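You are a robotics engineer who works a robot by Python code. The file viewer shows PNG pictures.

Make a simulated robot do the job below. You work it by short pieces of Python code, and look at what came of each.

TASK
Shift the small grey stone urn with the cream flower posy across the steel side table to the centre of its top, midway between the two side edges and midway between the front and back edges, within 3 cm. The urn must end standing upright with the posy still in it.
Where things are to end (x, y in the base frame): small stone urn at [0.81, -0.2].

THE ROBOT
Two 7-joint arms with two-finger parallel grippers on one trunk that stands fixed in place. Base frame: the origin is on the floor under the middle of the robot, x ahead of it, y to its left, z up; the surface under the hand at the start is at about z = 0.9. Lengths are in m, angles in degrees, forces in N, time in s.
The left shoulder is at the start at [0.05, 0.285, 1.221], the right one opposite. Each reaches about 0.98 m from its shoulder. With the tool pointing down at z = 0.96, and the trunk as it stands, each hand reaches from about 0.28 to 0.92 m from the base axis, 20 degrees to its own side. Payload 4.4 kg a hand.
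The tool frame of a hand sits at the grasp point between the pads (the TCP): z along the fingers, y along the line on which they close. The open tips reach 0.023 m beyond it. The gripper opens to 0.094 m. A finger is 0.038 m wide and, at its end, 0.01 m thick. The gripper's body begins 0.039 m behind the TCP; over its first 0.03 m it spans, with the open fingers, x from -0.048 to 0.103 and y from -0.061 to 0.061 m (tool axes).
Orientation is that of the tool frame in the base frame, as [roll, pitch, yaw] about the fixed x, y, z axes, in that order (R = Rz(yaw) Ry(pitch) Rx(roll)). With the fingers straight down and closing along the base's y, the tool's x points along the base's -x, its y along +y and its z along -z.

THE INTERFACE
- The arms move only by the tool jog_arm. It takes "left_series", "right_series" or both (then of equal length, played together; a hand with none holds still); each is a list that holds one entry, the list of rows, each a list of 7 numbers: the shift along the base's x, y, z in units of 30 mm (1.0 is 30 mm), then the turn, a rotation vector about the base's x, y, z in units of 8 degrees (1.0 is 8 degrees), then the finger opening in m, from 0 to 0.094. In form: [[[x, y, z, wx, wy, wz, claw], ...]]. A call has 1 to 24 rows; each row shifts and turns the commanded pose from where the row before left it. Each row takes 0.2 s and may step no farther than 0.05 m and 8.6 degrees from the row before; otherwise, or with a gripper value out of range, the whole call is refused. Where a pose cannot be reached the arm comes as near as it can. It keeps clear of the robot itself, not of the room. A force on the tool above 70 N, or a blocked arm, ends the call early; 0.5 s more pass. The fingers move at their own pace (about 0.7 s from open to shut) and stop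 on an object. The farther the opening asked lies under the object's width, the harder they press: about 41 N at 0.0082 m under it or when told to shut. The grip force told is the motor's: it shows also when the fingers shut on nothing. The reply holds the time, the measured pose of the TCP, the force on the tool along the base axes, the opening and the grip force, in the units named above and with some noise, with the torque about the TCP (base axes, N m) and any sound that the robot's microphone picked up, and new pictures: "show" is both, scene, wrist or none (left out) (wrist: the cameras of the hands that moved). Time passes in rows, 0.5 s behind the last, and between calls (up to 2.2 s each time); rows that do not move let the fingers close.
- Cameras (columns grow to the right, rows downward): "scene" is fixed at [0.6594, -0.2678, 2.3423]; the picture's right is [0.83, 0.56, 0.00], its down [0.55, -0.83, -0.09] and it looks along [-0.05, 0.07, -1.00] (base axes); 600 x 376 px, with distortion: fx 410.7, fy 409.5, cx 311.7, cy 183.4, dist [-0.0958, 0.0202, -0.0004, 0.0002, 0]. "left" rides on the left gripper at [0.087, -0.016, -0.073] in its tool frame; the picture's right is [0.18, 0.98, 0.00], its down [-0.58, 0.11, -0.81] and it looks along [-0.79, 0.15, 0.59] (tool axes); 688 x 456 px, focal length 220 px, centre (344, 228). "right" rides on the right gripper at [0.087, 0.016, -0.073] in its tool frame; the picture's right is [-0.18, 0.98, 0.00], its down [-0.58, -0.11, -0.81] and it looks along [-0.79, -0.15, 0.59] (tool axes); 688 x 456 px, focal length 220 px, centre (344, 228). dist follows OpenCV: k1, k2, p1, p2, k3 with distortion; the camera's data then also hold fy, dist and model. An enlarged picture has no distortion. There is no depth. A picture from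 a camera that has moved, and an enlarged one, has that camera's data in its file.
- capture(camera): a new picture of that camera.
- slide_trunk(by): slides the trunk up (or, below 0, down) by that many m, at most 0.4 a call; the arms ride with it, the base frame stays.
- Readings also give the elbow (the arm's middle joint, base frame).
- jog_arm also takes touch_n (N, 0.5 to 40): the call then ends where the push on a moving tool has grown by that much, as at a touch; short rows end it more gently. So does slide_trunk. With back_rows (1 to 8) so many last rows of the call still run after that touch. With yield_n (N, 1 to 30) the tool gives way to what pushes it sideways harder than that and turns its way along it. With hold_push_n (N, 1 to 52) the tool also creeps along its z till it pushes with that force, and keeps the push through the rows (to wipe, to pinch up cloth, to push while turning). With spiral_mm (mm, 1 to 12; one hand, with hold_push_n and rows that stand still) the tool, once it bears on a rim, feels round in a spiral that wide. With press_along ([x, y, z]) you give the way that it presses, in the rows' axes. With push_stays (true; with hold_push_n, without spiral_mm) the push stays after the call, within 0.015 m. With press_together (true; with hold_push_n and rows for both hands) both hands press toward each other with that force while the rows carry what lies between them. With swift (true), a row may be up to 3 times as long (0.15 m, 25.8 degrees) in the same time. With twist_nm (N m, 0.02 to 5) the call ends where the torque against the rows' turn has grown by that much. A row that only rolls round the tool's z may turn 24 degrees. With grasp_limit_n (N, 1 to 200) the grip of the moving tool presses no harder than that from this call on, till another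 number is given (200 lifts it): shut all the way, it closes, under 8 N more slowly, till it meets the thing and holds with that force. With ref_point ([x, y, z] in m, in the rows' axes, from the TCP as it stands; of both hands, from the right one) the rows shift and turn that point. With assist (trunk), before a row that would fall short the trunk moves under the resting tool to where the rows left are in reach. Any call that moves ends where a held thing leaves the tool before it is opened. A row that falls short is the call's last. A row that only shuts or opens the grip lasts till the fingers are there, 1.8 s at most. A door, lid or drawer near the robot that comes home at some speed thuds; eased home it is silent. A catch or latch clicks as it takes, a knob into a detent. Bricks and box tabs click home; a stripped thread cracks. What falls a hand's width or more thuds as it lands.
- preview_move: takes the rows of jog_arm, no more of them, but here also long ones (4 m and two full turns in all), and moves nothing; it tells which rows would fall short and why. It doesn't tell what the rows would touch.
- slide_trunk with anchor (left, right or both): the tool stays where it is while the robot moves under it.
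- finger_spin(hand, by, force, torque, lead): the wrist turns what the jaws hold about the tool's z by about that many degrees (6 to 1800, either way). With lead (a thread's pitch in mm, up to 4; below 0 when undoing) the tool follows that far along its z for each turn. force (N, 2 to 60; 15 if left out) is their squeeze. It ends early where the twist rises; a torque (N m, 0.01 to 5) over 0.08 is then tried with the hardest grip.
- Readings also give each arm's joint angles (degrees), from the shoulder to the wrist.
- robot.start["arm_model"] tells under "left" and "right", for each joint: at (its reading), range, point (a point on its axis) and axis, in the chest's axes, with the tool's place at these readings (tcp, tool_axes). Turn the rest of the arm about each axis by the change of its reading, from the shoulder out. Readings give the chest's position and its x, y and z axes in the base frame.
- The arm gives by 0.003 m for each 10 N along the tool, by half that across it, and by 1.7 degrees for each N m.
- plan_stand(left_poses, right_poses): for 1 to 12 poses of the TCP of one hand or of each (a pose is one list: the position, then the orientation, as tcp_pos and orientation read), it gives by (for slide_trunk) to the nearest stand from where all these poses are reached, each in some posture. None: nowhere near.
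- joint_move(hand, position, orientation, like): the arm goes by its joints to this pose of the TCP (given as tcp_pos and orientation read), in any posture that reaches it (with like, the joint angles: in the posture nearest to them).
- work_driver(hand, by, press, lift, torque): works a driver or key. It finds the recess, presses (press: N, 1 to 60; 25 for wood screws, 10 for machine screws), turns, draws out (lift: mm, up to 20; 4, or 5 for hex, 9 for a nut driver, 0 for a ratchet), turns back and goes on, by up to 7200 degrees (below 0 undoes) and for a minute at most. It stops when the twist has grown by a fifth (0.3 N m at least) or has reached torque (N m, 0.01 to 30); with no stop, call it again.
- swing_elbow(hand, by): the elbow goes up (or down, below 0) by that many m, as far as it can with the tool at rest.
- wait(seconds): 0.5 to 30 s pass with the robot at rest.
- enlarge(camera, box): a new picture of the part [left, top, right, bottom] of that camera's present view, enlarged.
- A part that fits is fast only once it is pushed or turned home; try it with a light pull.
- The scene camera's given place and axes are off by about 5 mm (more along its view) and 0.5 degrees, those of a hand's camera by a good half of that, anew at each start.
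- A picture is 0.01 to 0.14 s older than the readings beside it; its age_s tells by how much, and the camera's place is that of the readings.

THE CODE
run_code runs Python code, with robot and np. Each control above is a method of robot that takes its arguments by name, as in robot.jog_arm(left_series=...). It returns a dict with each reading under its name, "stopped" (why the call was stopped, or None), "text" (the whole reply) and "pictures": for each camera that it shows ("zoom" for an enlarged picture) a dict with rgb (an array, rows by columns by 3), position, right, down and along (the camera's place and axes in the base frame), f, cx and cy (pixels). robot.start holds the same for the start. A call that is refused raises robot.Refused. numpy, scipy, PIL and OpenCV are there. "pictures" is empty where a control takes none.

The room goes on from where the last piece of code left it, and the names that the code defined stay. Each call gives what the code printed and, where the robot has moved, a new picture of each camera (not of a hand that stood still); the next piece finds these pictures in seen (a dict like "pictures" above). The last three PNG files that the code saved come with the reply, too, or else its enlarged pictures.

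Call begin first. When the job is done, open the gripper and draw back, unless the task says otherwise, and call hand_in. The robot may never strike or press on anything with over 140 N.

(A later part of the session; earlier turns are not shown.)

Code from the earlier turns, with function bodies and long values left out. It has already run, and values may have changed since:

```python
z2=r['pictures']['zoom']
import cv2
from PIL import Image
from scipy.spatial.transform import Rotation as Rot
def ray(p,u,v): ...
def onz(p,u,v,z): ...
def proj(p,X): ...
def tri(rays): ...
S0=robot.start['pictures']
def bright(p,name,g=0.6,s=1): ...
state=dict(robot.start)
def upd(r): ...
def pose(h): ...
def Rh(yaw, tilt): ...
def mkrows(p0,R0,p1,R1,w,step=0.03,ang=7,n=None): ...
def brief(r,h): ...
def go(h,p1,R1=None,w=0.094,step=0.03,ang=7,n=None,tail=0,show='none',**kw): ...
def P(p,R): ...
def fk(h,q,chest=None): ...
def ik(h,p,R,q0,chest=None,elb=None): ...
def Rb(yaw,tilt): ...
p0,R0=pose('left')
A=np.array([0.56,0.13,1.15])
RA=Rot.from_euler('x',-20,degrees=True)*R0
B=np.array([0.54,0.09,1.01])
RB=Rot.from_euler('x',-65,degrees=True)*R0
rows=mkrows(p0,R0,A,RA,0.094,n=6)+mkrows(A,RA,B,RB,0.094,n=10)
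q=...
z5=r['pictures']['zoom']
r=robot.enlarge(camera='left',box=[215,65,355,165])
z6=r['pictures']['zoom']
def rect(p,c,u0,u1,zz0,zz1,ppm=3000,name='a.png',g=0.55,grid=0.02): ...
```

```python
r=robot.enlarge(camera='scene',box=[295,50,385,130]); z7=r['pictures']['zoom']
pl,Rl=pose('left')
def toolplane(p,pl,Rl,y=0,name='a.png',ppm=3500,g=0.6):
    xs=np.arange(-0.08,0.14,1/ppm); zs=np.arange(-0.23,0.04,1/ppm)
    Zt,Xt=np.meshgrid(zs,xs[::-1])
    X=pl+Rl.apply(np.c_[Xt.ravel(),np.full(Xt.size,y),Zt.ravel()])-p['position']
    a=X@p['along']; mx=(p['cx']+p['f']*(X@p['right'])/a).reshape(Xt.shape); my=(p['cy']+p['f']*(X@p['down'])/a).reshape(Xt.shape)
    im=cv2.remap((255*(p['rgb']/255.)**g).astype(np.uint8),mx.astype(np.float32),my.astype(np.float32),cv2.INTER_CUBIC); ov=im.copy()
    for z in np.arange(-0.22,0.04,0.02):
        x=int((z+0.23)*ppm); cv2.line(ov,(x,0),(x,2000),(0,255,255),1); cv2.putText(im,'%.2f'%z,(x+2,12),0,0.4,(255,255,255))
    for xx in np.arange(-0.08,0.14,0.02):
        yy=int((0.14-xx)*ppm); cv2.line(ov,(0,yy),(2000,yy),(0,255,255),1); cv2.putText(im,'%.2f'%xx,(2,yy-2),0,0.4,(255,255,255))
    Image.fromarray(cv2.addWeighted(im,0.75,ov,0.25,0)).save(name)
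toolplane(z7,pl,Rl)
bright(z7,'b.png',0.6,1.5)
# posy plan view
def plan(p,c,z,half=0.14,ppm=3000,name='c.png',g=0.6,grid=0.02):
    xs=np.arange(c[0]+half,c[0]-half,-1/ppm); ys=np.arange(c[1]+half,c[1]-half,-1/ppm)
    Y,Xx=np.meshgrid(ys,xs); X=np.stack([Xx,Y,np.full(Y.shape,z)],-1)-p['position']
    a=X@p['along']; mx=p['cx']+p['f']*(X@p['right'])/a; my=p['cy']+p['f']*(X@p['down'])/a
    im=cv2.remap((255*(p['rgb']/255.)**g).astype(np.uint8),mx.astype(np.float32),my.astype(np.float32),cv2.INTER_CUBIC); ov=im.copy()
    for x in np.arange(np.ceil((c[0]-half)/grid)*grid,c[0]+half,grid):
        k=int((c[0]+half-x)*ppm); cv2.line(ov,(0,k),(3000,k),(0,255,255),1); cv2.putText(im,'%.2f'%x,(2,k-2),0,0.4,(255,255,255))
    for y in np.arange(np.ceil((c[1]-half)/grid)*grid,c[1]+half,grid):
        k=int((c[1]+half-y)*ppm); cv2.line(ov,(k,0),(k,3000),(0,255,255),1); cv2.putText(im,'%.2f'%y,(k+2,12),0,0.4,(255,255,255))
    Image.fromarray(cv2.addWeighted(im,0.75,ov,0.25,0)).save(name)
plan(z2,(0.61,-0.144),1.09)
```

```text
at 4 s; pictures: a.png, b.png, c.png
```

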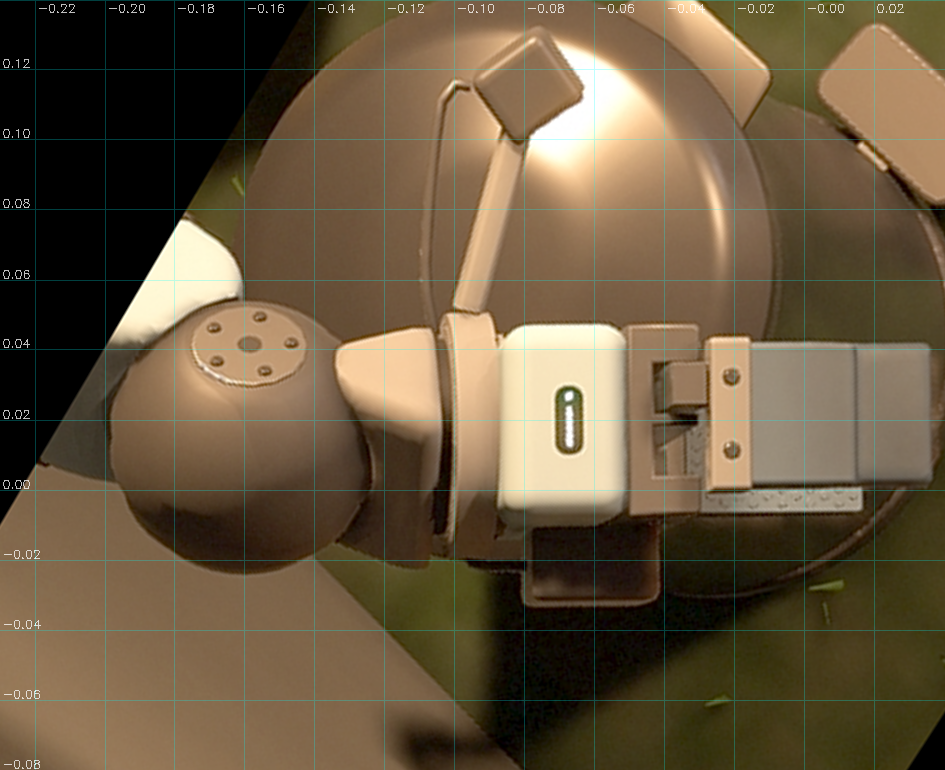

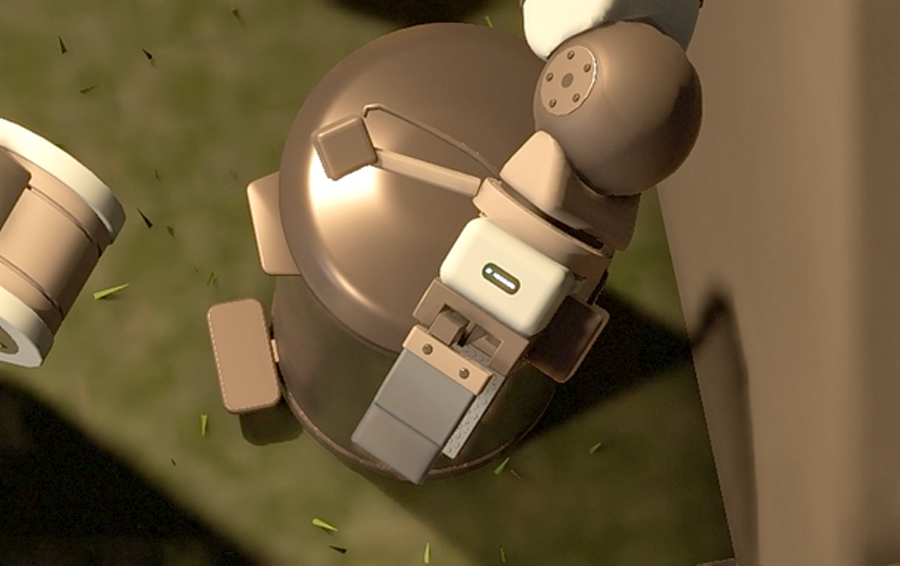

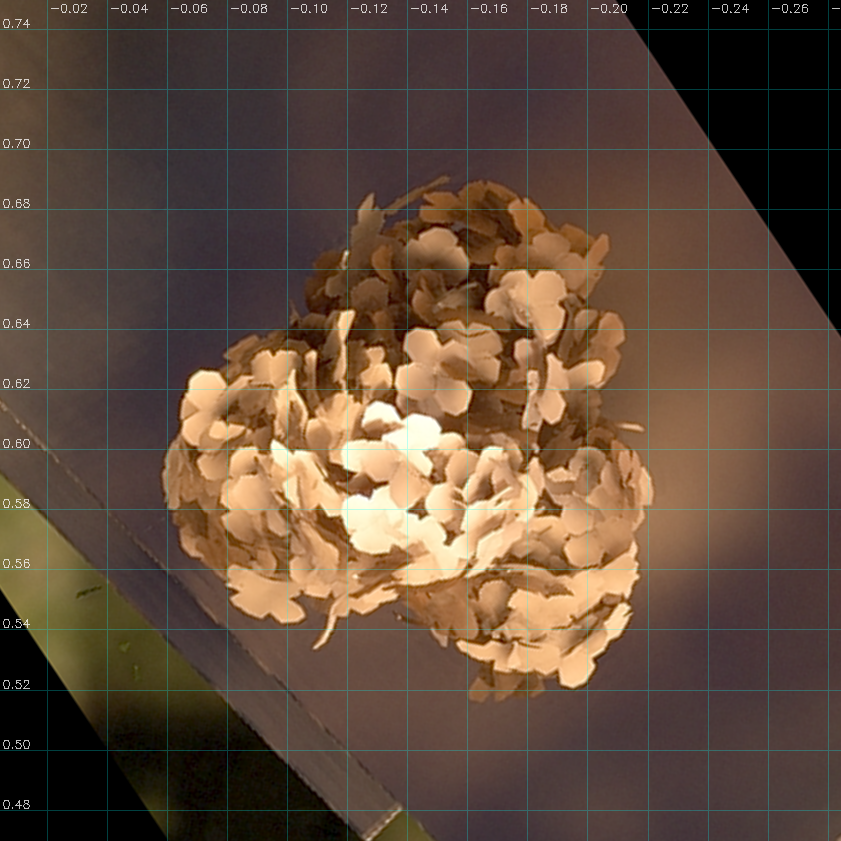

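```python
U=np.array([0.622,-0.144]); T=np.array([0.81,-0.2])
def gp(c,yaw,back,z): 
    y=np.radians(yaw); return np.array([c[0]-back*np.cos(y),c[1]-back*np.sin(y),z])
for yaw,q0s in ((-23,[[89,25,-125,109,0,-91,-56]]),(83,[[88,42,-124,108,-130,-45,40],[88,42,-124,108,50,45,-140]])):
  for q0 in q0s:
    for c,back in ((U,0.10),(U,0.012),(T,0.012),(T,0.10)):
      for elb in (1.15,1.25):
        q,e,ea,pts=ik('right',gp(c,yaw,back,0.997),Rh(yaw,-6),np.array(q0,float),elb=elb)
        print(yaw,c,back,np.round(q),round(e,3),round(ea,1),np.round(pts[3],3),np.round(pts[5],3))
```

```text
-23 [ 0.622 -0.144] 0.1 [  57.   24.  -94.  114.  -39. -115.  -89.] 0.0 0.1 [ 0.378 -0.441  1.016] [ 0.382 -0.042  0.98 ]
-23 [ 0.622 -0.144] 0.1 [  58.   24.  -94.  114.  -39. -115.  -89.] 0.0 0.2 [ 0.379 -0.441  1.016] [ 0.382 -0.043  0.98 ]
-23 [ 0.622 -0.144] 0.012 [  80.   24. -115.  106.  -15. -112.  -66.] 0.0 0.0 [ 0.434 -0.438  1.15 ] [ 0.463 -0.076  0.98 ]
-23 [ 0.622 -0.144] 0.012 [  95.   14. -134.  106.    6. -114.  -47.] 0.0 0.0 [ 0.461 -0.372  1.25 ] [ 0.463 -0.076  0.98 ]
-23 [ 0.81 -0.2 ] 0.012 [  80.   22. -110.   77.  -14.  -84.  -64.] 0.0 0.0 [ 0.438 -0.427  1.15 ] [ 0.651 -0.132  0.98 ]
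-23 [ 0.81 -0.2 ] 0.012 [  95.   12. -138.   77.    7.  -85.  -45.] 0.0 0.0 [ 0.463 -0.361  1.25 ] [ 0.651 -0.132  0.98 ]
-23 [ 0.81 -0.2 ] 0.1 [  80.   23. -111.   91.  -14.  -96.  -66.] 0.0 0.0 [ 0.435 -0.435  1.15 ] [ 0.57  -0.098  0.98 ]
-23 [ 0.81 -0.2 ] 0.1 [  95.   14. -134.   91.    5.  -98.  -48.] 0.0 0.0 [ 0.46  -0.373  1.25 ] [ 0.57  -0.098  0.98 ]
83 [ 0.622 -0.144] 0.1 [  74.   55. -102.   91. -161.  -52.   52.] 0.0 0.0 [ 0.297 -0.617  1.15 ] [ 0.59  -0.403  0.98 ]
83 [ 0.622 -0.144] 0.1 [  97.   46. -138.   91. -134.  -62.   34.] 0.0 0.0 [ 0.351 -0.578  1.25 ] [ 0.59  -0.403  0.98 ]
83 [ 0.622 -0.144] 0.012 [  76.   46. -105.   91. -153.  -45.   46.] 0.0 0.0 [ 0.346 -0.574  1.15 ] [ 0.601 -0.316  0.98 ]
83 [ 0.622 -0.144] 0.012 [  96.   37. -137.   91. -125.  -58.   29.] 0.0 0.0 [ 0.393 -0.527  1.25 ] [ 0.601 -0.316  0.98 ]
83 [ 0.81 -0.2 ] 0.012 [  80.   24. -116.   40. -147.  -74.   61.] 0.0 0.0 [ 0.433 -0.441  1.15 ] [ 0.789 -0.372  0.98 ]
83 [ 0.81 -0.2 ] 0.012 [  88.   18. -147.   40. -117.  -82.   53.] 0.0 0.0 [ 0.453 -0.402  1.196] [ 0.789 -0.372  0.98 ]
83 [ 0.81 -0.2 ] 0.1 [  79.   30. -116.   38. -149.  -81.   62.] 0.0 0.0 [ 0.416 -0.477  1.15 ] [ 0.778 -0.459  0.98 ]
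83 [ 0.81 -0.2 ] 0.1 [  87.   24. -147.   38. -121.  -88.   56.] 0.0 0.0 [ 0.438 -0.443  1.191] [ 0.778 -0.459  0.98 ]
83 [ 0.622 -0.144] 0.1 [  74.   55. -102.   91.   19.   52. -128.] 0.0 0.0 [ 0.297 -0.617  1.15 ] [ 0.59  -0.403  0.98 ]
83 [ 0.622 -0.144] 0.1 [  97.   46. -138.   91.   46.   62. -146.] 0.0 0.0 [ 0.351 -0.578  1.25 ] [ 0.59  -0.403  0.98 ]
83 [ 0.622 -0.144] 0.012 [  76.   46. -105.   91.   27.   45. -134.] 0.0 0.0 [ 0.346 -0.574  1.15 ] [ 0.601 -0.316  0.98 ]
83 [ 0.622 -0.144] 0.012 [  96.   37. -137.   91.   55.   58. -151.] 0.0 0.0 [ 0.393 -0.527  1.25 ] [ 0.601 -0.316  0.98 ]
83 [ 0.81 -0.2 ] 0.012 [  80.   24. -116.   40.   33.   74. -119.] 0.0 0.0 [ 0.433 -0.441  1.15 ] [ 0.789 -0.372  0.98 ]
83 [ 0.81 -0.2 ] 0.012 [  88.   18. -147.   40.   63.   82. -126.] 0.0 0.0 [ 0.453 -0.402  1.196] [ 0.789 -0.372  0.98 ]
83 [ 0.81 -0.2 ] 0.1 [  79.   30. -116.   38.   31.   81. -118.] 0.0 0.0 [ 0.416 -0.477  1.15 ] [ 0.778 -0.459  0.98 ]
83 [ 0.81 -0.2 ] 0.1 [  87.   24. -147.   38.   59.   88. -124.] 0.0 0.0 [ 0.438 -0.443  1.191] [ 0.778 -0.459  0.98 ]
at 4 s; pictures: none, as the robot has not moved
```

```python
r=upd(robot.swing_elbow(hand='right',by=0.12)); brief(r,'right')
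YAW=83
p0,R0=pose('right')
W1=gp(U,YAW,0.14,1.22); R1=Rh(YAW,0)
rows=mkrows(p0,R0,W1,R1,0.094,n=20)
print(robot.preview_move(right_series=[rows])['text'])
q=np.array(state['right_joint angles']); rv=(R1*R0.inv()).as_rotvec()
for s in np.linspace(0,1,9):
    q,e,ea,pts=ik('right',p0+s*(W1-p0),Rot.from_rotvec(rv*s)*R0,q,elb=1.27); print(np.round(q),round(e,3),round(ea,1),pts[3],pts[5])
```

```text
stopped None t 5.6
   right_tcp_pos [0.5649, -0.3575, 1.1438]
   right_orientation [180.0, 0.0, -179.9]
   right_ft_force [0.3, 0.1, 0.1]
   right_moment [0.0, -0.01, -0.04]
   right_width 0.0941
   right_gripper_force 0.0
   right_joint angles [97.7, 59.2, -89.5, 106.1, -84.2, 95.8, -132.7]
   right_elbow [0.2834, -0.6336, 1.2629]
   chest [-0.0, -0.0005, 1.2321]
every row is in reach
[ 100.   59.  -92.  106.  -84.   95. -133.] 0.0 0.0 [ 0.2792 -0.6359  1.27  ] [ 0.5649 -0.3575  1.3058]
[  99.   58.  -91.  101.  -72.   94. -127.] 0.0 0.0 [ 0.2854 -0.6318  1.27  ] [ 0.5908 -0.376   1.3115]
[  99.   58.  -92.   96.  -60.   92. -121.] 0.0 0.0 [ 0.2881 -0.63    1.27  ] [ 0.6109 -0.3963  1.31  ]
[  99.   58.  -93.   93.  -48.   89. -115.] 0.0 0.0 [ 0.2873 -0.6305  1.27  ] [ 0.6242 -0.4161  1.302 ]
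[ 100.   59.  -96.   91.  -37.   83. -109.] 0.0 0.0 [ 0.2833 -0.6332  1.27  ] [ 0.63   -0.4334  1.2887]
[ 100.   60.  -99.   91.  -26.   76. -105.] 0.0 0.0 [ 0.2764 -0.6377  1.27  ] [ 0.6282 -0.4462  1.272 ]
[ 101.   61. -102.   93.  -14.   68. -101.] 0.0 0.0 [ 0.2675 -0.6433  1.27  ] [ 0.6194 -0.4528  1.2536]
[ 102.   63. -105.   96.   -2.   59.  -99.] 0.0 0.0 [ 0.2575 -0.6492  1.27  ] [ 0.6046 -0.4523  1.2356]
[ 103.   64. -108.  100.   11.   49. -100.] 0.0 0.0 [ 0.2482 -0.6544  1.27  ] [ 0.5852 -0.4438  1.22  ]
at 6 s; pictures: scene
```

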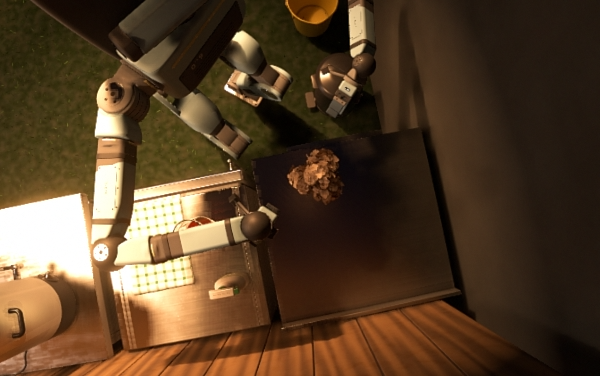

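```python
r=go('right',W1,R1,n=24)
```

```text
stopped None t 10.9
   right_tcp_pos [0.6064, -0.282, 1.222]
   right_orientation [-48.6, -89.6, -48.4]
   right_ft_force [0.0, -0.7, 0.0]
   right_moment [0.02, -0.01, 0.01]
   right_width 0.0941
   right_gripper_force 0.1
   right_joint angles [78.8, 64.2, -76.7, 99.8, -7.5, 48.2, -84.7]
   right_elbow [0.2468, -0.6539, 1.1961]
   chest [0.0003, 0.0005, 1.231]
at 11 s; pictures: scene, right
```

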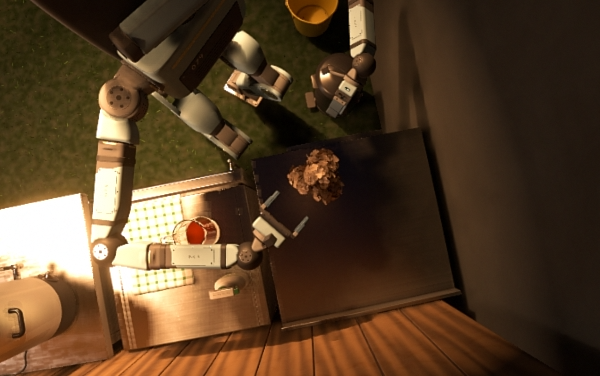

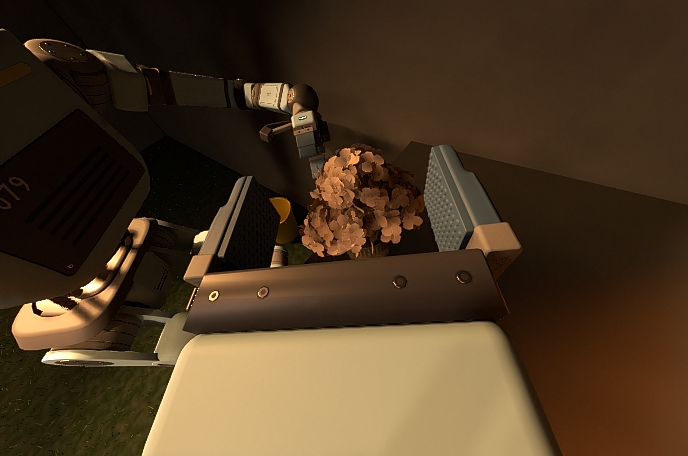

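```python
r=robot.enlarge(camera='scene',box=[160,200,270,305]); z8=r['pictures']['zoom']; bright(z8,'a.png',0.9,1.5)
print({a:b for a,b in z8.items() if a!='rgb'})
r=upd(robot.swing_elbow(hand='right',by=0.14)); brief(r,'right')
r=go('right',gp(U,YAW,0.135,1.12),Rh(YAW,0),step=0.02)
```

```text
{'position': array([ 0.6594, -0.2678,  2.3423]), 'right': array([0.8313, 0.5558, 0.    ]), 'down': array([ 0.5537, -0.8281, -0.088 ]), 'along': array([-0.0489,  0.0731, -0.9961]), 'f': 1431.3, 'cx': 642.9, 'cy': -58.2, 'age_s': 0.093}
stopped None t 12.8
   right_tcp_pos [0.6047, -0.2831, 1.2215]
   right_orientation [-34.0, -89.7, -63.0]
   right_ft_force [0.5, -0.5, -0.3]
   right_moment [-0.01, -0.03, -0.01]
   right_width 0.0941
   right_gripper_force 0.0
   right_joint angles [119.4, 59.3, -130.8, 99.8, 26.4, 51.8, -111.6]
   right_elbow [0.2533, -0.6371, 1.3331]
   chest [-0.0006, -0.0004, 1.2319]
stopped None t 14.5
   right_tcp_pos [0.6062, -0.2772, 1.1189]
   right_orientation [113.7, -89.7, 149.5]
   right_ft_force [0.5, -0.3, -0.6]
   right_moment [0.0, -0.02, -0.01]
   right_width 0.0941
   right_gripper_force 0.0
   right_joint angles [102.3, 59.7, -121.7, 97.9, 22.2, 50.9, -118.4]
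   right_elbow [0.2736, -0.6378, 1.2671]
   chest [0.0011, -0.0006, 1.2282]
at 14 s; pictures: scene, right, a.png
```

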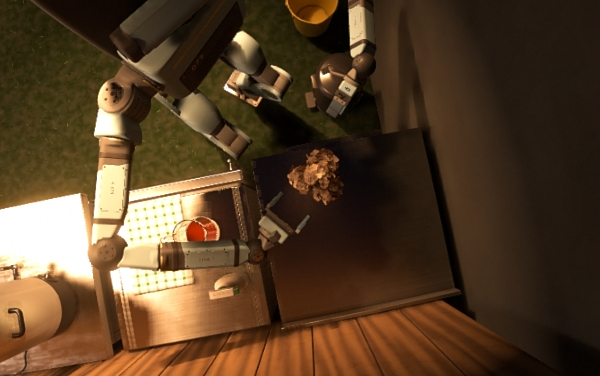

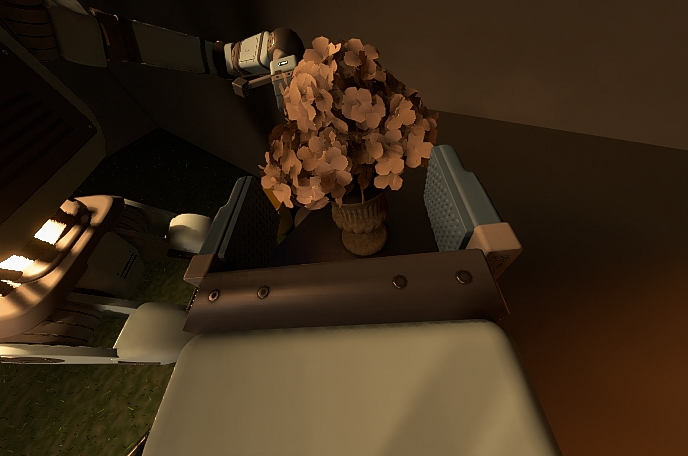

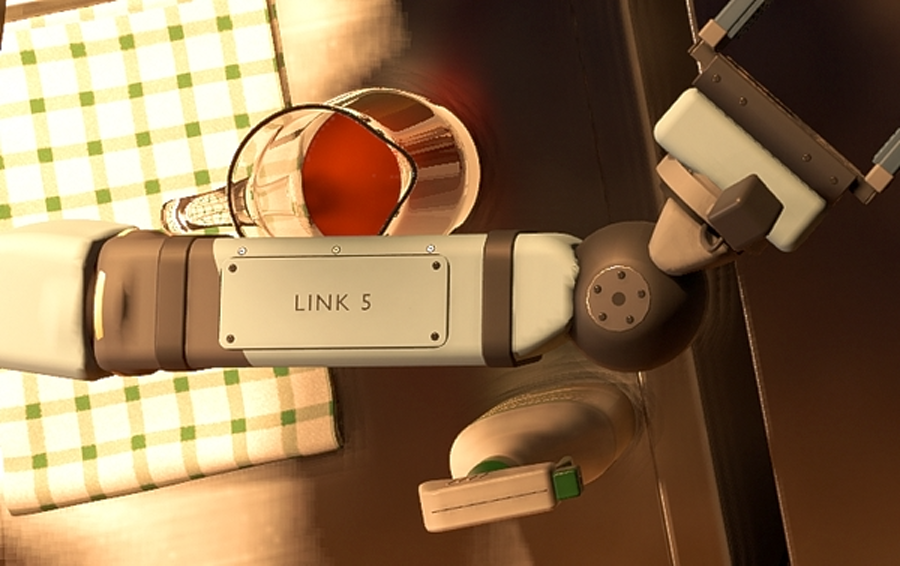

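```python
for zc in (0.87,0.9):
    b=onz(z8,403/1.5,165/1.5,zc); print('base',b,np.linalg.norm(onz(z8,481/1.5,165/1.5,zc)-b))
    t,res=tri([ray(z8,310/1.5,187/1.5),(b,np.array([0,0,1.]))]); print('rim',t,res,np.linalg.norm(onz(z8,229/1.5,187/1.5,t[2])-t))
print('spray head',tri([ray(z8,567/1.5,484/1.5),ray(S0['right'],126,243)]),tri([ray(z8,425/1.5,505/1.5),ray(S0['right'],0,203)]))
def segd(a,b,c,zt):
    S=a+np.linspace(0,1,100)[:,None]*(b-a)
    h=np.maximum(np.linalg.norm(S[:,:2]-c[:2],axis=1)-c[2],0); v=np.maximum(S[:,2]-zt,0)
    return np.hypot(h,v).min()
q=np.array(state['right_joint angles'])
for back in (0.13,0.012):
  for elb in (1.18,1.22,1.26,1.3):
    q,e,ea,pts=ik('right',gp(U,YAW,back,0.997),Rh(YAW,-5),q,elb=elb)
    print(back,np.round(q),pts[3],'jug',round(segd(pts[3],pts[5],np.array([0.375,-0.475,0.065]),1.14),3),'spray',round(segd(pts[3],pts[5],np.array([0.57,-0.59,0.05]),1.14),3))
```

```text
base [ 0.3651 -0.5158  0.87  ] 0.053146505463155316
rim [ 0.3673 -0.5183  1.0809] [0.0033508364816123653, 0.003350836481612349] 0.04693000768516495
base [ 0.3711 -0.5108  0.9   ] 0.052063577280112044
rim [ 0.3732 -0.5132  1.1066] [0.003282558892501092, 0.0032825588925012483] 0.04597374861394639
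spray head (array([ 0.5988, -0.5646,  1.1143]), [0.007470524636977159, 0.007470524636977021]) (array([ 0.5418, -0.6214,  1.1059]), [0.010132385292574597, 0.010132385292574608])
0.13 [  81.   56. -111.   90.   23.   56. -130.] [ 0.295  -0.6246  1.18  ] jug 0.016 spray 0.072
0.13 [  91.   53. -127.   90.   34.   60. -138.] [ 0.3171 -0.6111  1.22  ] jug 0.017 spray 0.072
0.13 [  99.   48. -141.   90.   45.   65. -145.] [ 0.3419 -0.5876  1.26  ] jug 0.019 spray 0.074
0.13 [ 102.   45. -147.   90.   49.   67. -147.] [ 0.3528 -0.5745  1.2759] jug 0.024 spray 0.076
0.012 [  83.   45. -114.   91.   34.   47. -139.] [ 0.3593 -0.5675  1.18  ] jug 0.0 spray 0.118
0.012 [  91.   41. -127.   91.   46.   52. -146.] [ 0.3781 -0.5497  1.22  ] jug 0.01 spray 0.117
0.012 [  98.   36. -139.   91.   57.   58. -152.] [ 0.3975 -0.5217  1.26  ] jug 0.039 spray 0.125
0.012 [ 102.   31. -147.   91.   64.   63. -155.] [ 0.4106 -0.4957  1.2862] jug 0.061 spray 0.138
at 14 s; pictures: none, as the robot has not moved
```

```python
pl,Rl=pose('left')
RB2=Rot.from_euler('z',-28,degrees=True)*Rl
B2=np.array([0.51,0.08,1.03])
print(robot.preview_move(left_series=[mkrows(pl,Rl,B2,RB2,0.094,n=6)])['text'])
r=go('left',B2,RB2,n=6,show='wrist')
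L=r['pictures']['left']
a=proj(L,[0.39,-0.51,1.05]); print(a)
r=robot.enlarge(camera='left',box=[int(a[0]-90),max(0,int(a[1]-60)),int(a[0]+90),int(a[1]+70)]); z9=r['pictures']['zoom']
rect(z9,(0.39,-0.512),-0.25,0.15,0.84,1.3,2000,'a.png')
```

```text
every row is in reach
stopped None t 16.1
   left_tcp_pos [0.5088, 0.0806, 1.0298]
   left_orientation [-114.9, 0.1, 152.1]
   left_ft_force [0.6, 0.3, 0.4]
   left_moment [0.04, -0.03, 0.02]
   left_width 0.0941
   left_gripper_force 0.1
   left_joint angles [52.6, 35.9, -57.6, 102.1, -59.5, 72.6, -156.2]
   left_elbow [0.3354, 0.5174, 1.018]
   chest [0.0, 0.0001, 1.2208]
[221.7268  78.1139]
cam [0.46   0.1751 1.0762] view [-0.1014 -0.9949  0.    ] right [-0.9949  0.1014  0.    ]
at 16 s; pictures: scene, right, left, a.png
```

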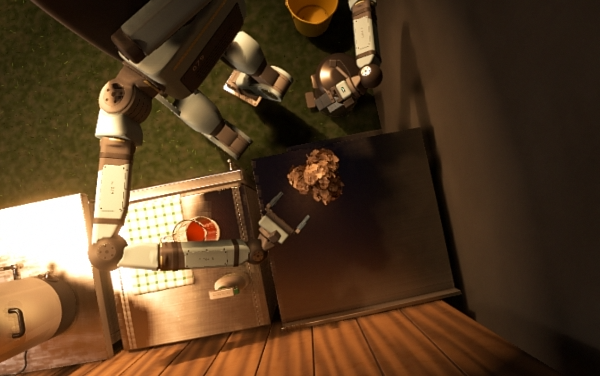

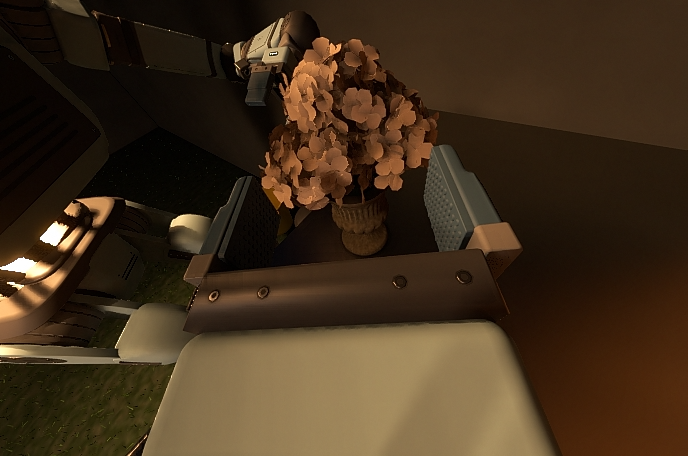

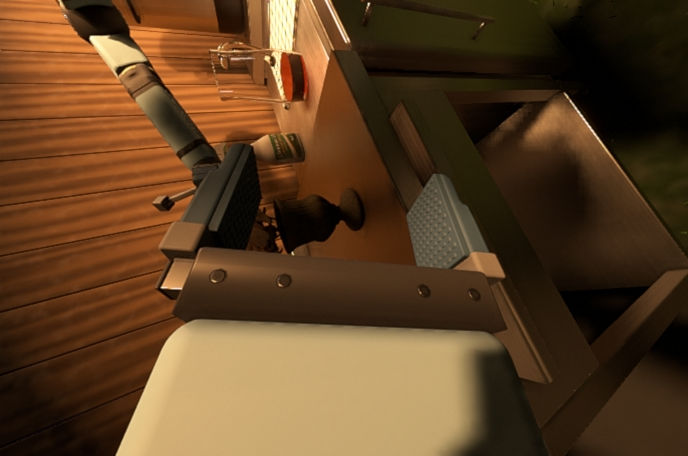

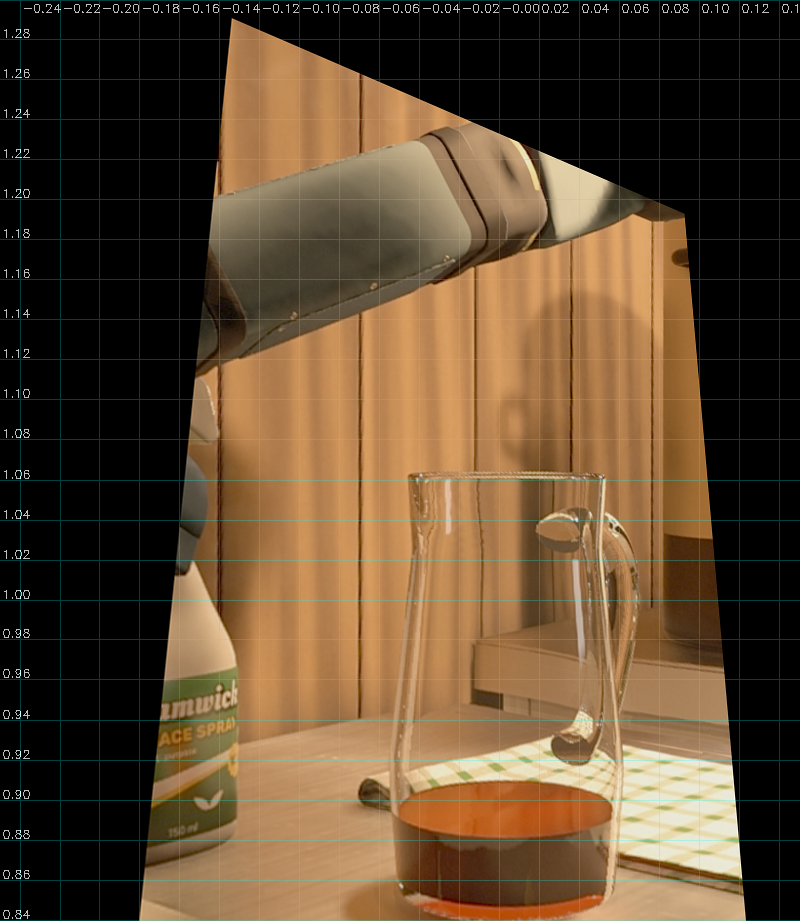

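```python
JUG=np.array([0.387,-0.518,0.058]); SPR=np.array([0.575,-0.595,0.055])
print(onz(z8,310/1.5,187/1.5,1.062))
q=np.array(state['right_joint angles'])
for yaw in (83,75):
 for back,z in ((0.13,1.06),(0.11,1.03),(0.09,0.997),(0.012,0.997)):
  for elb in (1.20,1.24,1.28):
    q,e,ea,pts=ik('right',gp(U,yaw,back,z),Rh(yaw,-4),q,elb=elb)
    print(yaw,back,z,np.round(q),pts[3],'jug',round(segd(pts[3],pts[5],JUG,1.065),3),'spray',round(segd(pts[3],pts[5],SPR,1.115),3))
RB3=Rot.from_euler('z',-12,degrees=True)*RB
r=go('left',np.array([0.53,0.085,1.0]),RB3,n=5)
```

```text
[ 0.3651 -0.5247  1.062 ]
83 0.13 1.06 [  86.   60. -109.   95.   20.   52. -122.] [ 0.2772 -0.6381  1.2   ] jug 0.048 spray 0.073
83 0.13 1.06 [  97.   57. -124.   95.   30.   55. -129.] [ 0.2929 -0.6275  1.24  ] jug 0.064 spray 0.073
83 0.13 1.06 [ 106.   52. -138.   95.   40.   59. -136.] [ 0.3108 -0.6093  1.28  ] jug 0.08 spray 0.075
83 0.11 1.03 [  87.   56. -115.   94.   25.   52. -129.] [ 0.2994 -0.6227  1.2   ] jug 0.038 spray 0.084
83 0.11 1.03 [  97.   52. -129.   94.   36.   56. -136.] [ 0.3178 -0.6084  1.24  ] jug 0.057 spray 0.084
83 0.11 1.03 [ 105.   47. -142.   94.   46.   61. -143.] [ 0.3384 -0.5851  1.28  ] jug 0.077 spray 0.087
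83 0.09 0.997 [  88.   51. -121.   92.   32.   54. -136.] [ 0.3249 -0.6023  1.2   ] jug 0.032 spray 0.093
83 0.09 0.997 [  96.   47. -134.   92.   43.   58. -143.] [ 0.3462 -0.5826  1.24  ] jug 0.055 spray 0.094
83 0.09 0.997 [ 103.   41. -147.   92.   53.   64. -149.] [ 0.369  -0.5527  1.2785] jug 0.079 spray 0.099
83 0.012 0.997 [  88.   43. -121.   92.   40.   48. -141.] [ 0.3667 -0.5606  1.2   ] jug 0.06 spray 0.119
83 0.012 0.997 [  96.   39. -133.   92.   51.   53. -148.] [ 0.3851 -0.5381  1.24  ] jug 0.089 spray 0.126
83 0.012 0.997 [ 102.   33. -145.   92.   62.   60. -154.] [ 0.4041 -0.5037  1.28  ] jug 0.12 spray 0.143
75 0.13 1.06 [  86.   64. -109.  103.   26.   42. -129.] [ 0.2531 -0.6524  1.2   ] jug 0.034 spray 0.096
75 0.13 1.06 [  98.   61. -125.  103.   37.   46. -137.] [ 0.2696 -0.6429  1.24  ] jug 0.047 spray 0.096
75 0.13 1.06 [ 107.   56. -139.  103.   47.   51. -144.] [ 0.2882 -0.6262  1.28  ] jug 0.061 spray 0.096
75 0.11 1.03 [  87.   59. -115.  101.   33.   43. -137.] [ 0.2789 -0.6369  1.2   ] jug 0.024 spray 0.104
75 0.11 1.03 [  97.   56. -129.  101.   44.   48. -144.] [ 0.2983 -0.6237  1.24  ] jug 0.04 spray 0.103
75 0.11 1.03 [ 106.   51. -142.  101.   54.   53. -151.] [ 0.3196 -0.602   1.28  ] jug 0.058 spray 0.104
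75 0.09 0.997 [  88.   54. -121.   98.   40.   45. -145.] [ 0.308  -0.6162  1.2   ] jug 0.018 spray 0.11
75 0.09 0.997 [  97.   50. -134.   98.   51.   51. -152.] [ 0.3302 -0.5977  1.24  ] jug 0.039 spray 0.11
75 0.09 0.997 [ 104.   44. -147.   98.   61.   58. -157.] [ 0.3546 -0.5686  1.2799] jug 0.062 spray 0.112
75 0.012 0.997 [  88.   45. -121.   96.   50.   42. -152.] [ 0.3584 -0.5699  1.2   ] jug 0.052 spray 0.127
75 0.012 0.997 [  96.   41. -133.   96.   61.   48. -158.] [ 0.3773 -0.5481  1.24  ] jug 0.08 spray 0.131
75 0.012 0.997 [ 102.   35. -145.   96.   71.   55. -162.] [ 0.3968 -0.515   1.28  ] jug 0.11 spray 0.146
stopped None t 17.5
   left_tcp_pos [0.5313, 0.0847, 0.9997]
   left_orientation [-114.8, 0.0, 167.8]
   left_ft_force [-0.4, -0.4, -0.3]
   left_moment [0.0, -0.01, -0.02]
   left_width 0.0941
   left_gripper_force 0.2
   left_joint angles [49.4, 39.1, -58.3, 104.0, -66.3, 58.7, -149.9]
   left_elbow [0.3111, 0.5354, 1.011]
   chest [0.0002, -0.0001, 1.2207]
at 17 s; pictures: scene, left
```

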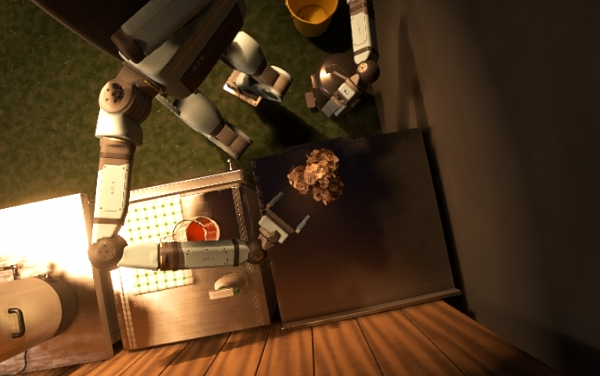

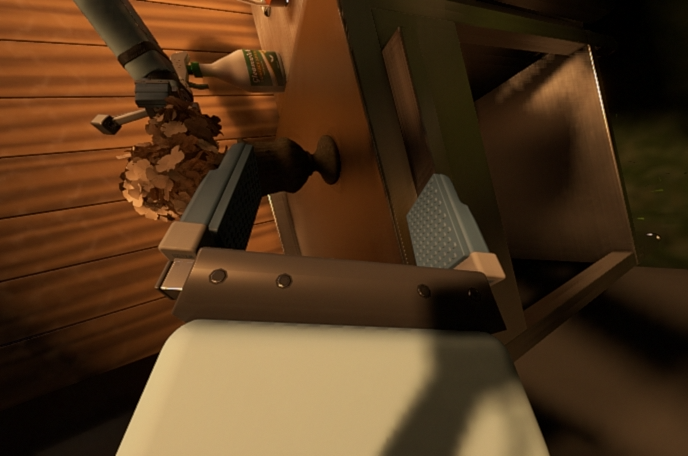

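```python
r=go('left',np.array([0.54,0.09,1.01]),RB,n=5)
def clear():
    pp,RR,pts=fk('right',state['right_joint angles'])
    a,b=segd(pts[3],pts[5],JUG,1.065),segd(pts[3],pts[5],SPR,1.115)
    print('   axis-to-jug %.3f  axis-to-spray %.3f'%(a,b)); return a,b
YAW=86
clear()
for back,z in ((0.125,1.08),(0.125,1.045)):
    r=upd(robot.swing_elbow(hand='right',by=0.05)); print(r['stopped'],r['right_elbow'],r['right_joint angles']); clear()
    r=go('right',gp(U,YAW,back,z),Rh(YAW,0),step=0.012,ang=2)
    a,b=clear()
    if r['stopped'] or a<0.065 or b<0.06: break
r=robot.capture(camera='left'); bright(r['pictures']['left'],'a.png',0.7,1.3)
```

```text
stopped None t 18.9
   left_tcp_pos [0.5392, 0.0899, 1.0086]
   left_orientation [-114.9, -0.1, -179.6]
   left_ft_force [-1.2, 0.0, -0.1]
   left_moment [0.0, 0.02, -0.02]
   left_width 0.0941
   left_gripper_force 0.1
   left_joint angles [49.3, 42.2, -58.9, 108.8, -74.6, 47.9, -137.3]
   left_elbow [0.3008, 0.5553, 1.0206]
   chest [0.0002, -0.0003, 1.2207]
   axis-to-jug 0.110  axis-to-spray 0.080
None [0.2874, -0.6235, 1.3089] [114.0, 55.0, -138.0, 98.3, 34.0, 54.4, -126.6]
   axis-to-jug 0.124  axis-to-spray 0.086
stopped None t 21.2
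   right_tcp_pos [0.6128, -0.271, 1.0794]
   right_orientation [111.3, -89.7, 154.8]
   right_ft_force [0.2, -0.4, 0.3]
   right_moment [-0.01, -0.01, -0.02]
   right_width 0.0941
   right_gripper_force 0.1
   right_joint angles [105.3, 54.1, -131.2, 94.3, 29.0, 56.7, -125.7]
   right_elbow [0.3013, -0.617, 1.2734]
   chest [0.0002, -0.0007, 1.2165]
   axis-to-jug 0.099  axis-to-spray 0.072
None [0.3209, -0.5878, 1.3182] [113.4, 47.9, -145.7, 94.2, 40.8, 61.5, -134.1]
   axis-to-jug 0.118  axis-to-spray 0.080
stopped None t 23.3
   right_tcp_pos [0.6133, -0.2659, 1.0454]
   right_orientation [-90.4, -89.5, -3.5]
   right_ft_force [0.2, 0.5, -0.2]
   right_moment [-0.01, -0.01, 0.0]
   right_width 0.0941
   right_gripper_force 0.1
   right_joint angles [107.3, 48.6, -141.5, 92.4, 38.4, 60.8, -134.4]
   right_elbow [0.327, -0.5948, 1.2866]
   chest [-0.0005, -0.0006, 1.2172]
   axis-to-jug 0.091  axis-to-spray 0.074
at 23 s; pictures: scene, right, left, a.png
```

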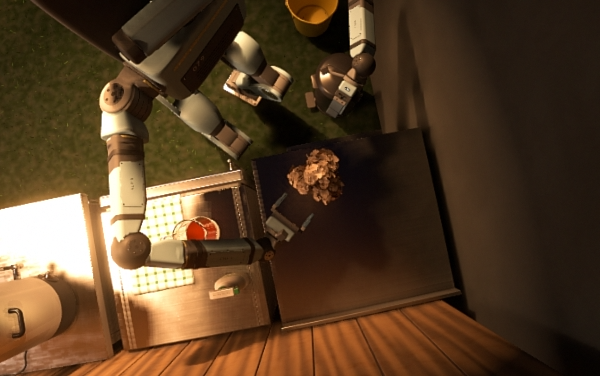

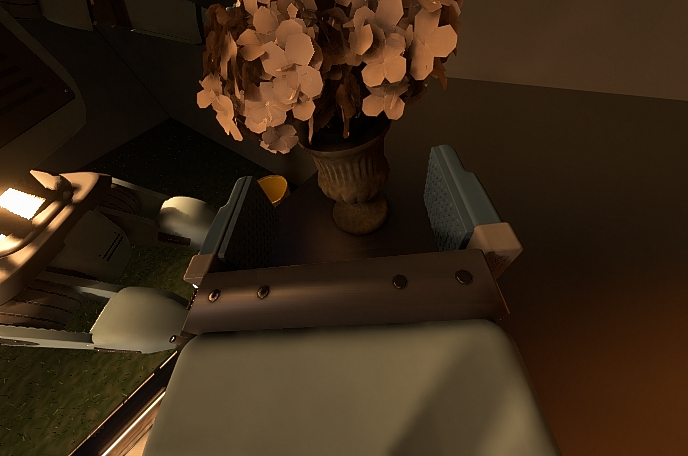

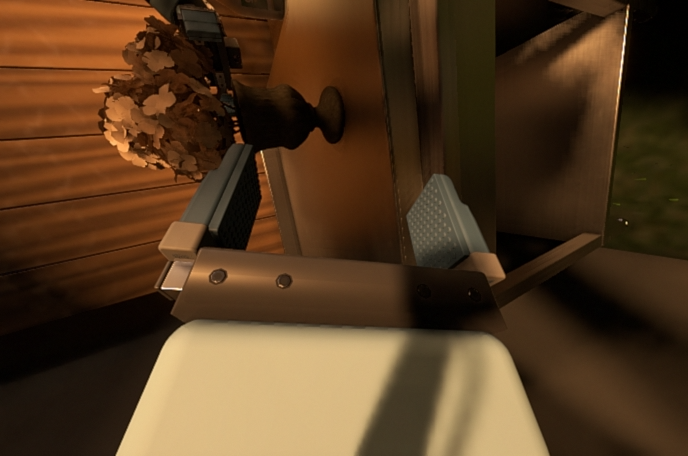

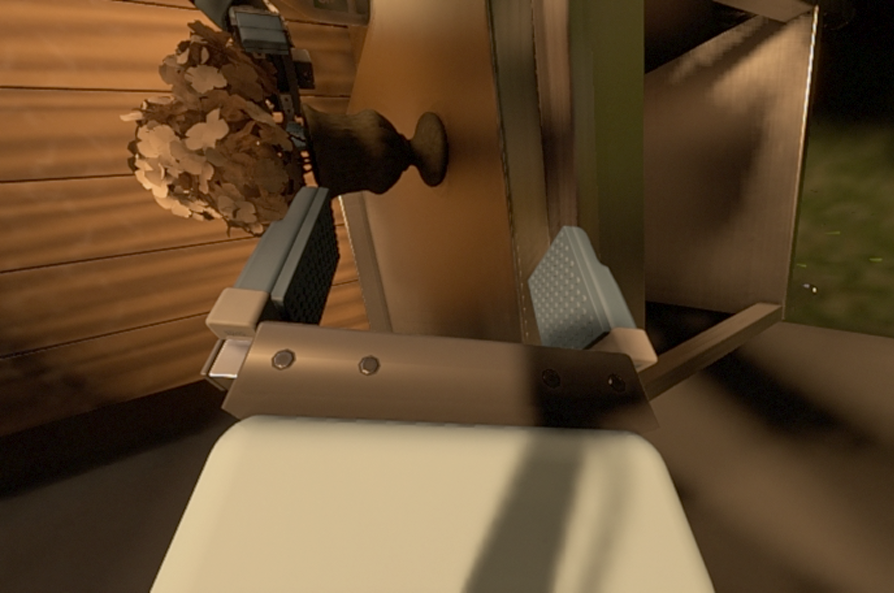

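```python
for back,z in ((0.115,1.02),(0.095,1.0)):
    r=upd(robot.swing_elbow(hand='right',by=0.03)); print(r['stopped'],r['right_elbow'],r['right_joint angles']); clear()
    r=go('right',gp(U,YAW,back,z),Rh(YAW,0),step=0.008,ang=2)
    a,b=clear()
    if r['stopped'] or a<0.065 or b<0.06: break
PROF=[(0.9,0.0385),(0.904,0.0385),(0.93,0.0135),(0.97,0.041),(0.995,0.036),(1.031,0.0455)]
def overlay(p,c,name,dz=0,g=0.5,s=1.5):
    im=cv2.resize((255*(p['rgb']/255.)**g).astype(np.uint8),None,fx=s,fy=s,interpolation=cv2.INTER_CUBIC)
    for z,rad in PROF:
        for t in np.arange(0,360,6):
            u=(proj(p,[c[0]+rad*np.cos(np.radians(t)),c[1]+rad*np.sin(np.radians(t)),z+dz])+0.5)*s-0.5
            cv2.circle(im,(int(round(u[0])),int(round(u[1]))),1,(0,255,255),-1)
    Image.fromarray(im).save(name)
Rz_=robot.enlarge(camera='right',box=[230,30,480,260])['pictures']['zoom']; overlay(Rz_,U,'a.png')
Lz_=robot.enlarge(camera='left',box=[190,10,370,170])['pictures']['zoom']; overlay(Lz_,U,'b.png')
```

```text
None [0.3344, -0.5813, 1.3038] [109.7, 46.3, -146.1, 92.4, 42.3, 62.7, -137.0]
   axis-to-jug 0.100  axis-to-spray 0.078
stopped None t 25.2
   right_tcp_pos [0.613, -0.2599, 1.0199]
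   right_orientation [2.0, -89.7, -96.4]
   right_ft_force [-0.5, 0.0, -0.1]
   right_moment [-0.03, 0.01, -0.02]
   right_width 0.0941
   right_gripper_force 0.0
   right_joint angles [102.7, 48.2, -138.7, 91.4, 38.1, 59.9, -136.9]
   right_elbow [0.3367, -0.5878, 1.2685]
   chest [-0.0003, -0.0001, 1.2197]
   axis-to-jug 0.076  axis-to-spray 0.078
None [0.3459, -0.574, 1.2872] [105.8, 45.5, -144.6, 91.4, 43.0, 62.3, -139.9]
   axis-to-jug 0.084  axis-to-spray 0.080
stopped None t 27.3
   right_tcp_pos [0.6162, -0.236, 1.0016]
   right_orientation [117.0, -89.5, 149.0]
   right_ft_force [0.2, -0.6, 0.1]
   right_moment [0.0, 0.0, -0.02]
   right_width 0.0941
   right_gripper_force 0.0
   right_joint angles [101.1, 45.5, -138.2, 90.8, 39.6, 58.8, -138.8]
   right_elbow [0.3489, -0.5748, 1.2604]
   chest [-0.0001, -0.0001, 1.2114]
   axis-to-jug 0.073  axis-to-spray 0.089
at 27 s; pictures: scene, right, a.png, b.png
```

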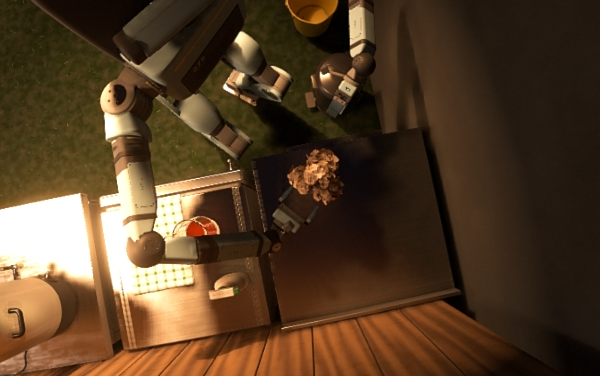

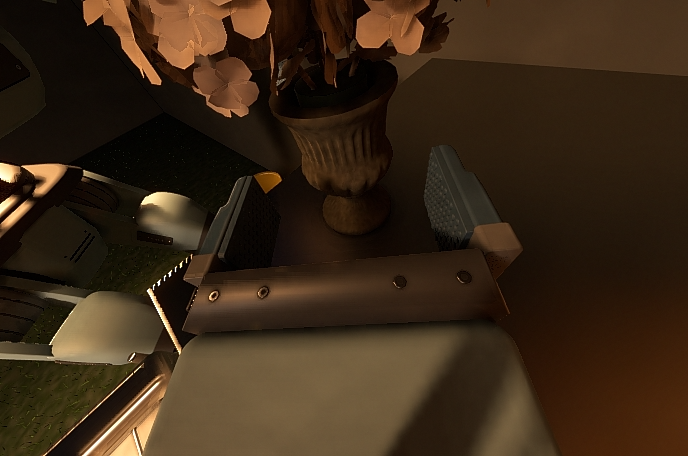

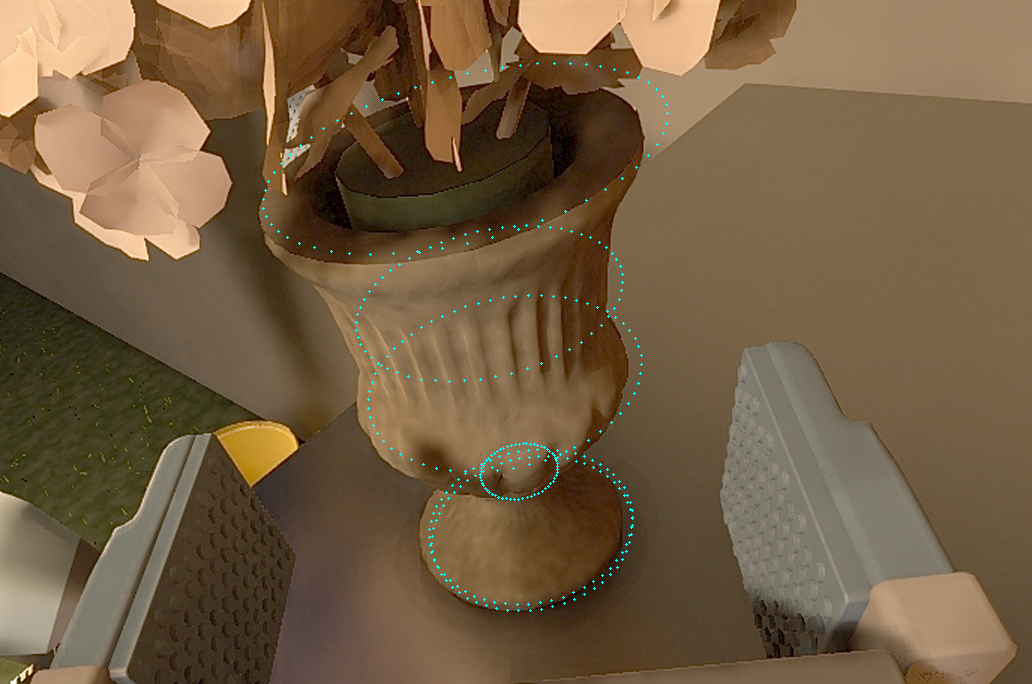

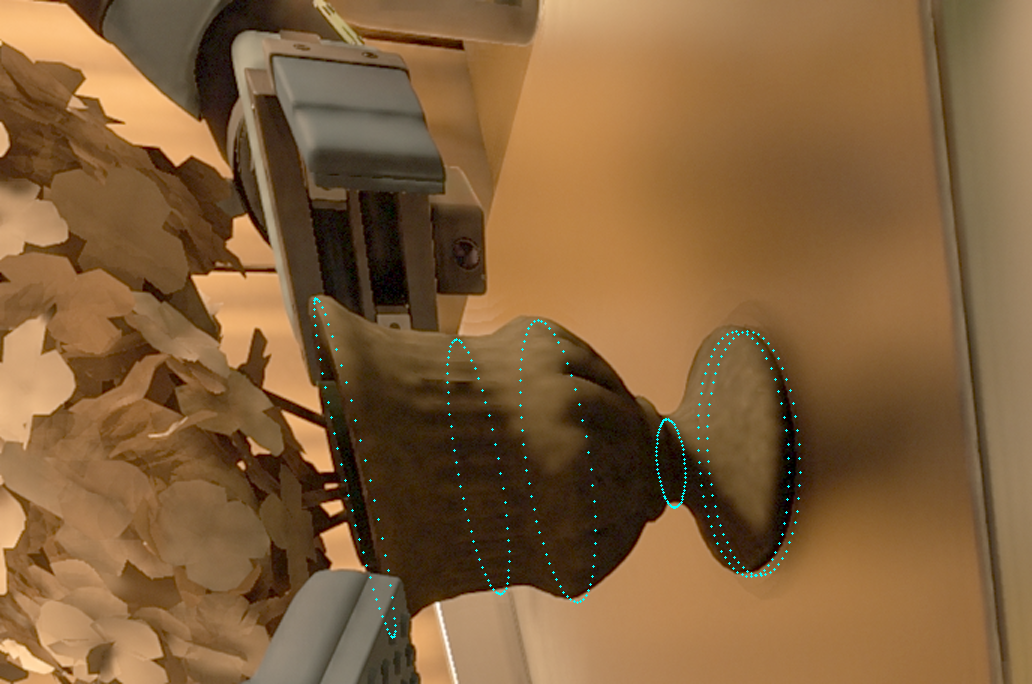

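```python
def circ(p,pts,z,s=1.5):
    Pp=np.array([onz(p,(u+.5)/s-.5,(v+.5)/s-.5,z) for u,v in pts])
    A_=np.c_[2*Pp[:,:2],np.ones(len(Pp))]; so=np.linalg.lstsq(A_,(Pp[:,:2]**2).sum(1),rcond=None)[0]
    return so[:2],np.sqrt(so[2]+so[0]**2+so[1]**2)
rim=[(260,215),(275,243),(320,262),(400,265),(500,246),(580,210),(630,172),(644,135),(630,100),(600,87)]
foot=[(419,548),(435,590),(490,611),(560,600),(610,560),(622,520),(605,475)]
for z in (1.028,1.031,1.034): print('rim',z,circ(Rz_,rim,z))
for z in (0.9,0.903): print('foot',z,circ(Rz_,foot,z))
pr,Rr=pose('right')
for sy in (-1,1):
    for sx in (1,-1):
        print(sy,sx,(proj(Rz_,pr+Rr.apply([sx*0.019,sy*0.047,0.023]))+.5)*1.5-.5)
for u,v in ((215,434),(295,553),(745,347),(720,490)):
    o,d=ray(Rz_,u/1.5,v/1.5); ot=Rr.inv().apply(o-pr); dt=Rr.inv().apply(d)
    print((u,v),ot+dt*(0.023-ot[2])/dt[2])
zs=robot.enlarge(camera='scene',box=[265,140,355,245])['pictures']['zoom']; plan(zs,(0.59,-0.19),1.09,half=0.15,name='a.png')
```

```text
rim 1.028 (array([ 0.6191, -0.143 ]), np.float64(0.04456557951314705))
rim 1.031 (array([ 0.6195, -0.1513]), np.float64(0.04237741685292941))
rim 1.034 (array([ 0.6199, -0.1596]), np.float64(0.04018925419270956))
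foot 0.9 (array([ 0.6174, -0.1416]), np.float64(0.040341936857218576))
foot 0.903 (array([ 0.6176, -0.1443]), np.float64(0.039701927282538865))
-1 1 [214.5021 413.3065]
-1 -1 [298.5455 543.3148]
1 1 [741.6828 327.8464]
1 -1 [719.0123 490.1974]
(215, 434) [ 0.0144 -0.0494  0.023 ]
(295, 553) [-0.0223 -0.0493  0.023 ]
(745, 347) [0.0152 0.048  0.023 ]
(720, 490) [-0.0191  0.0472  0.023 ]
at 27 s; pictures: a.png
```

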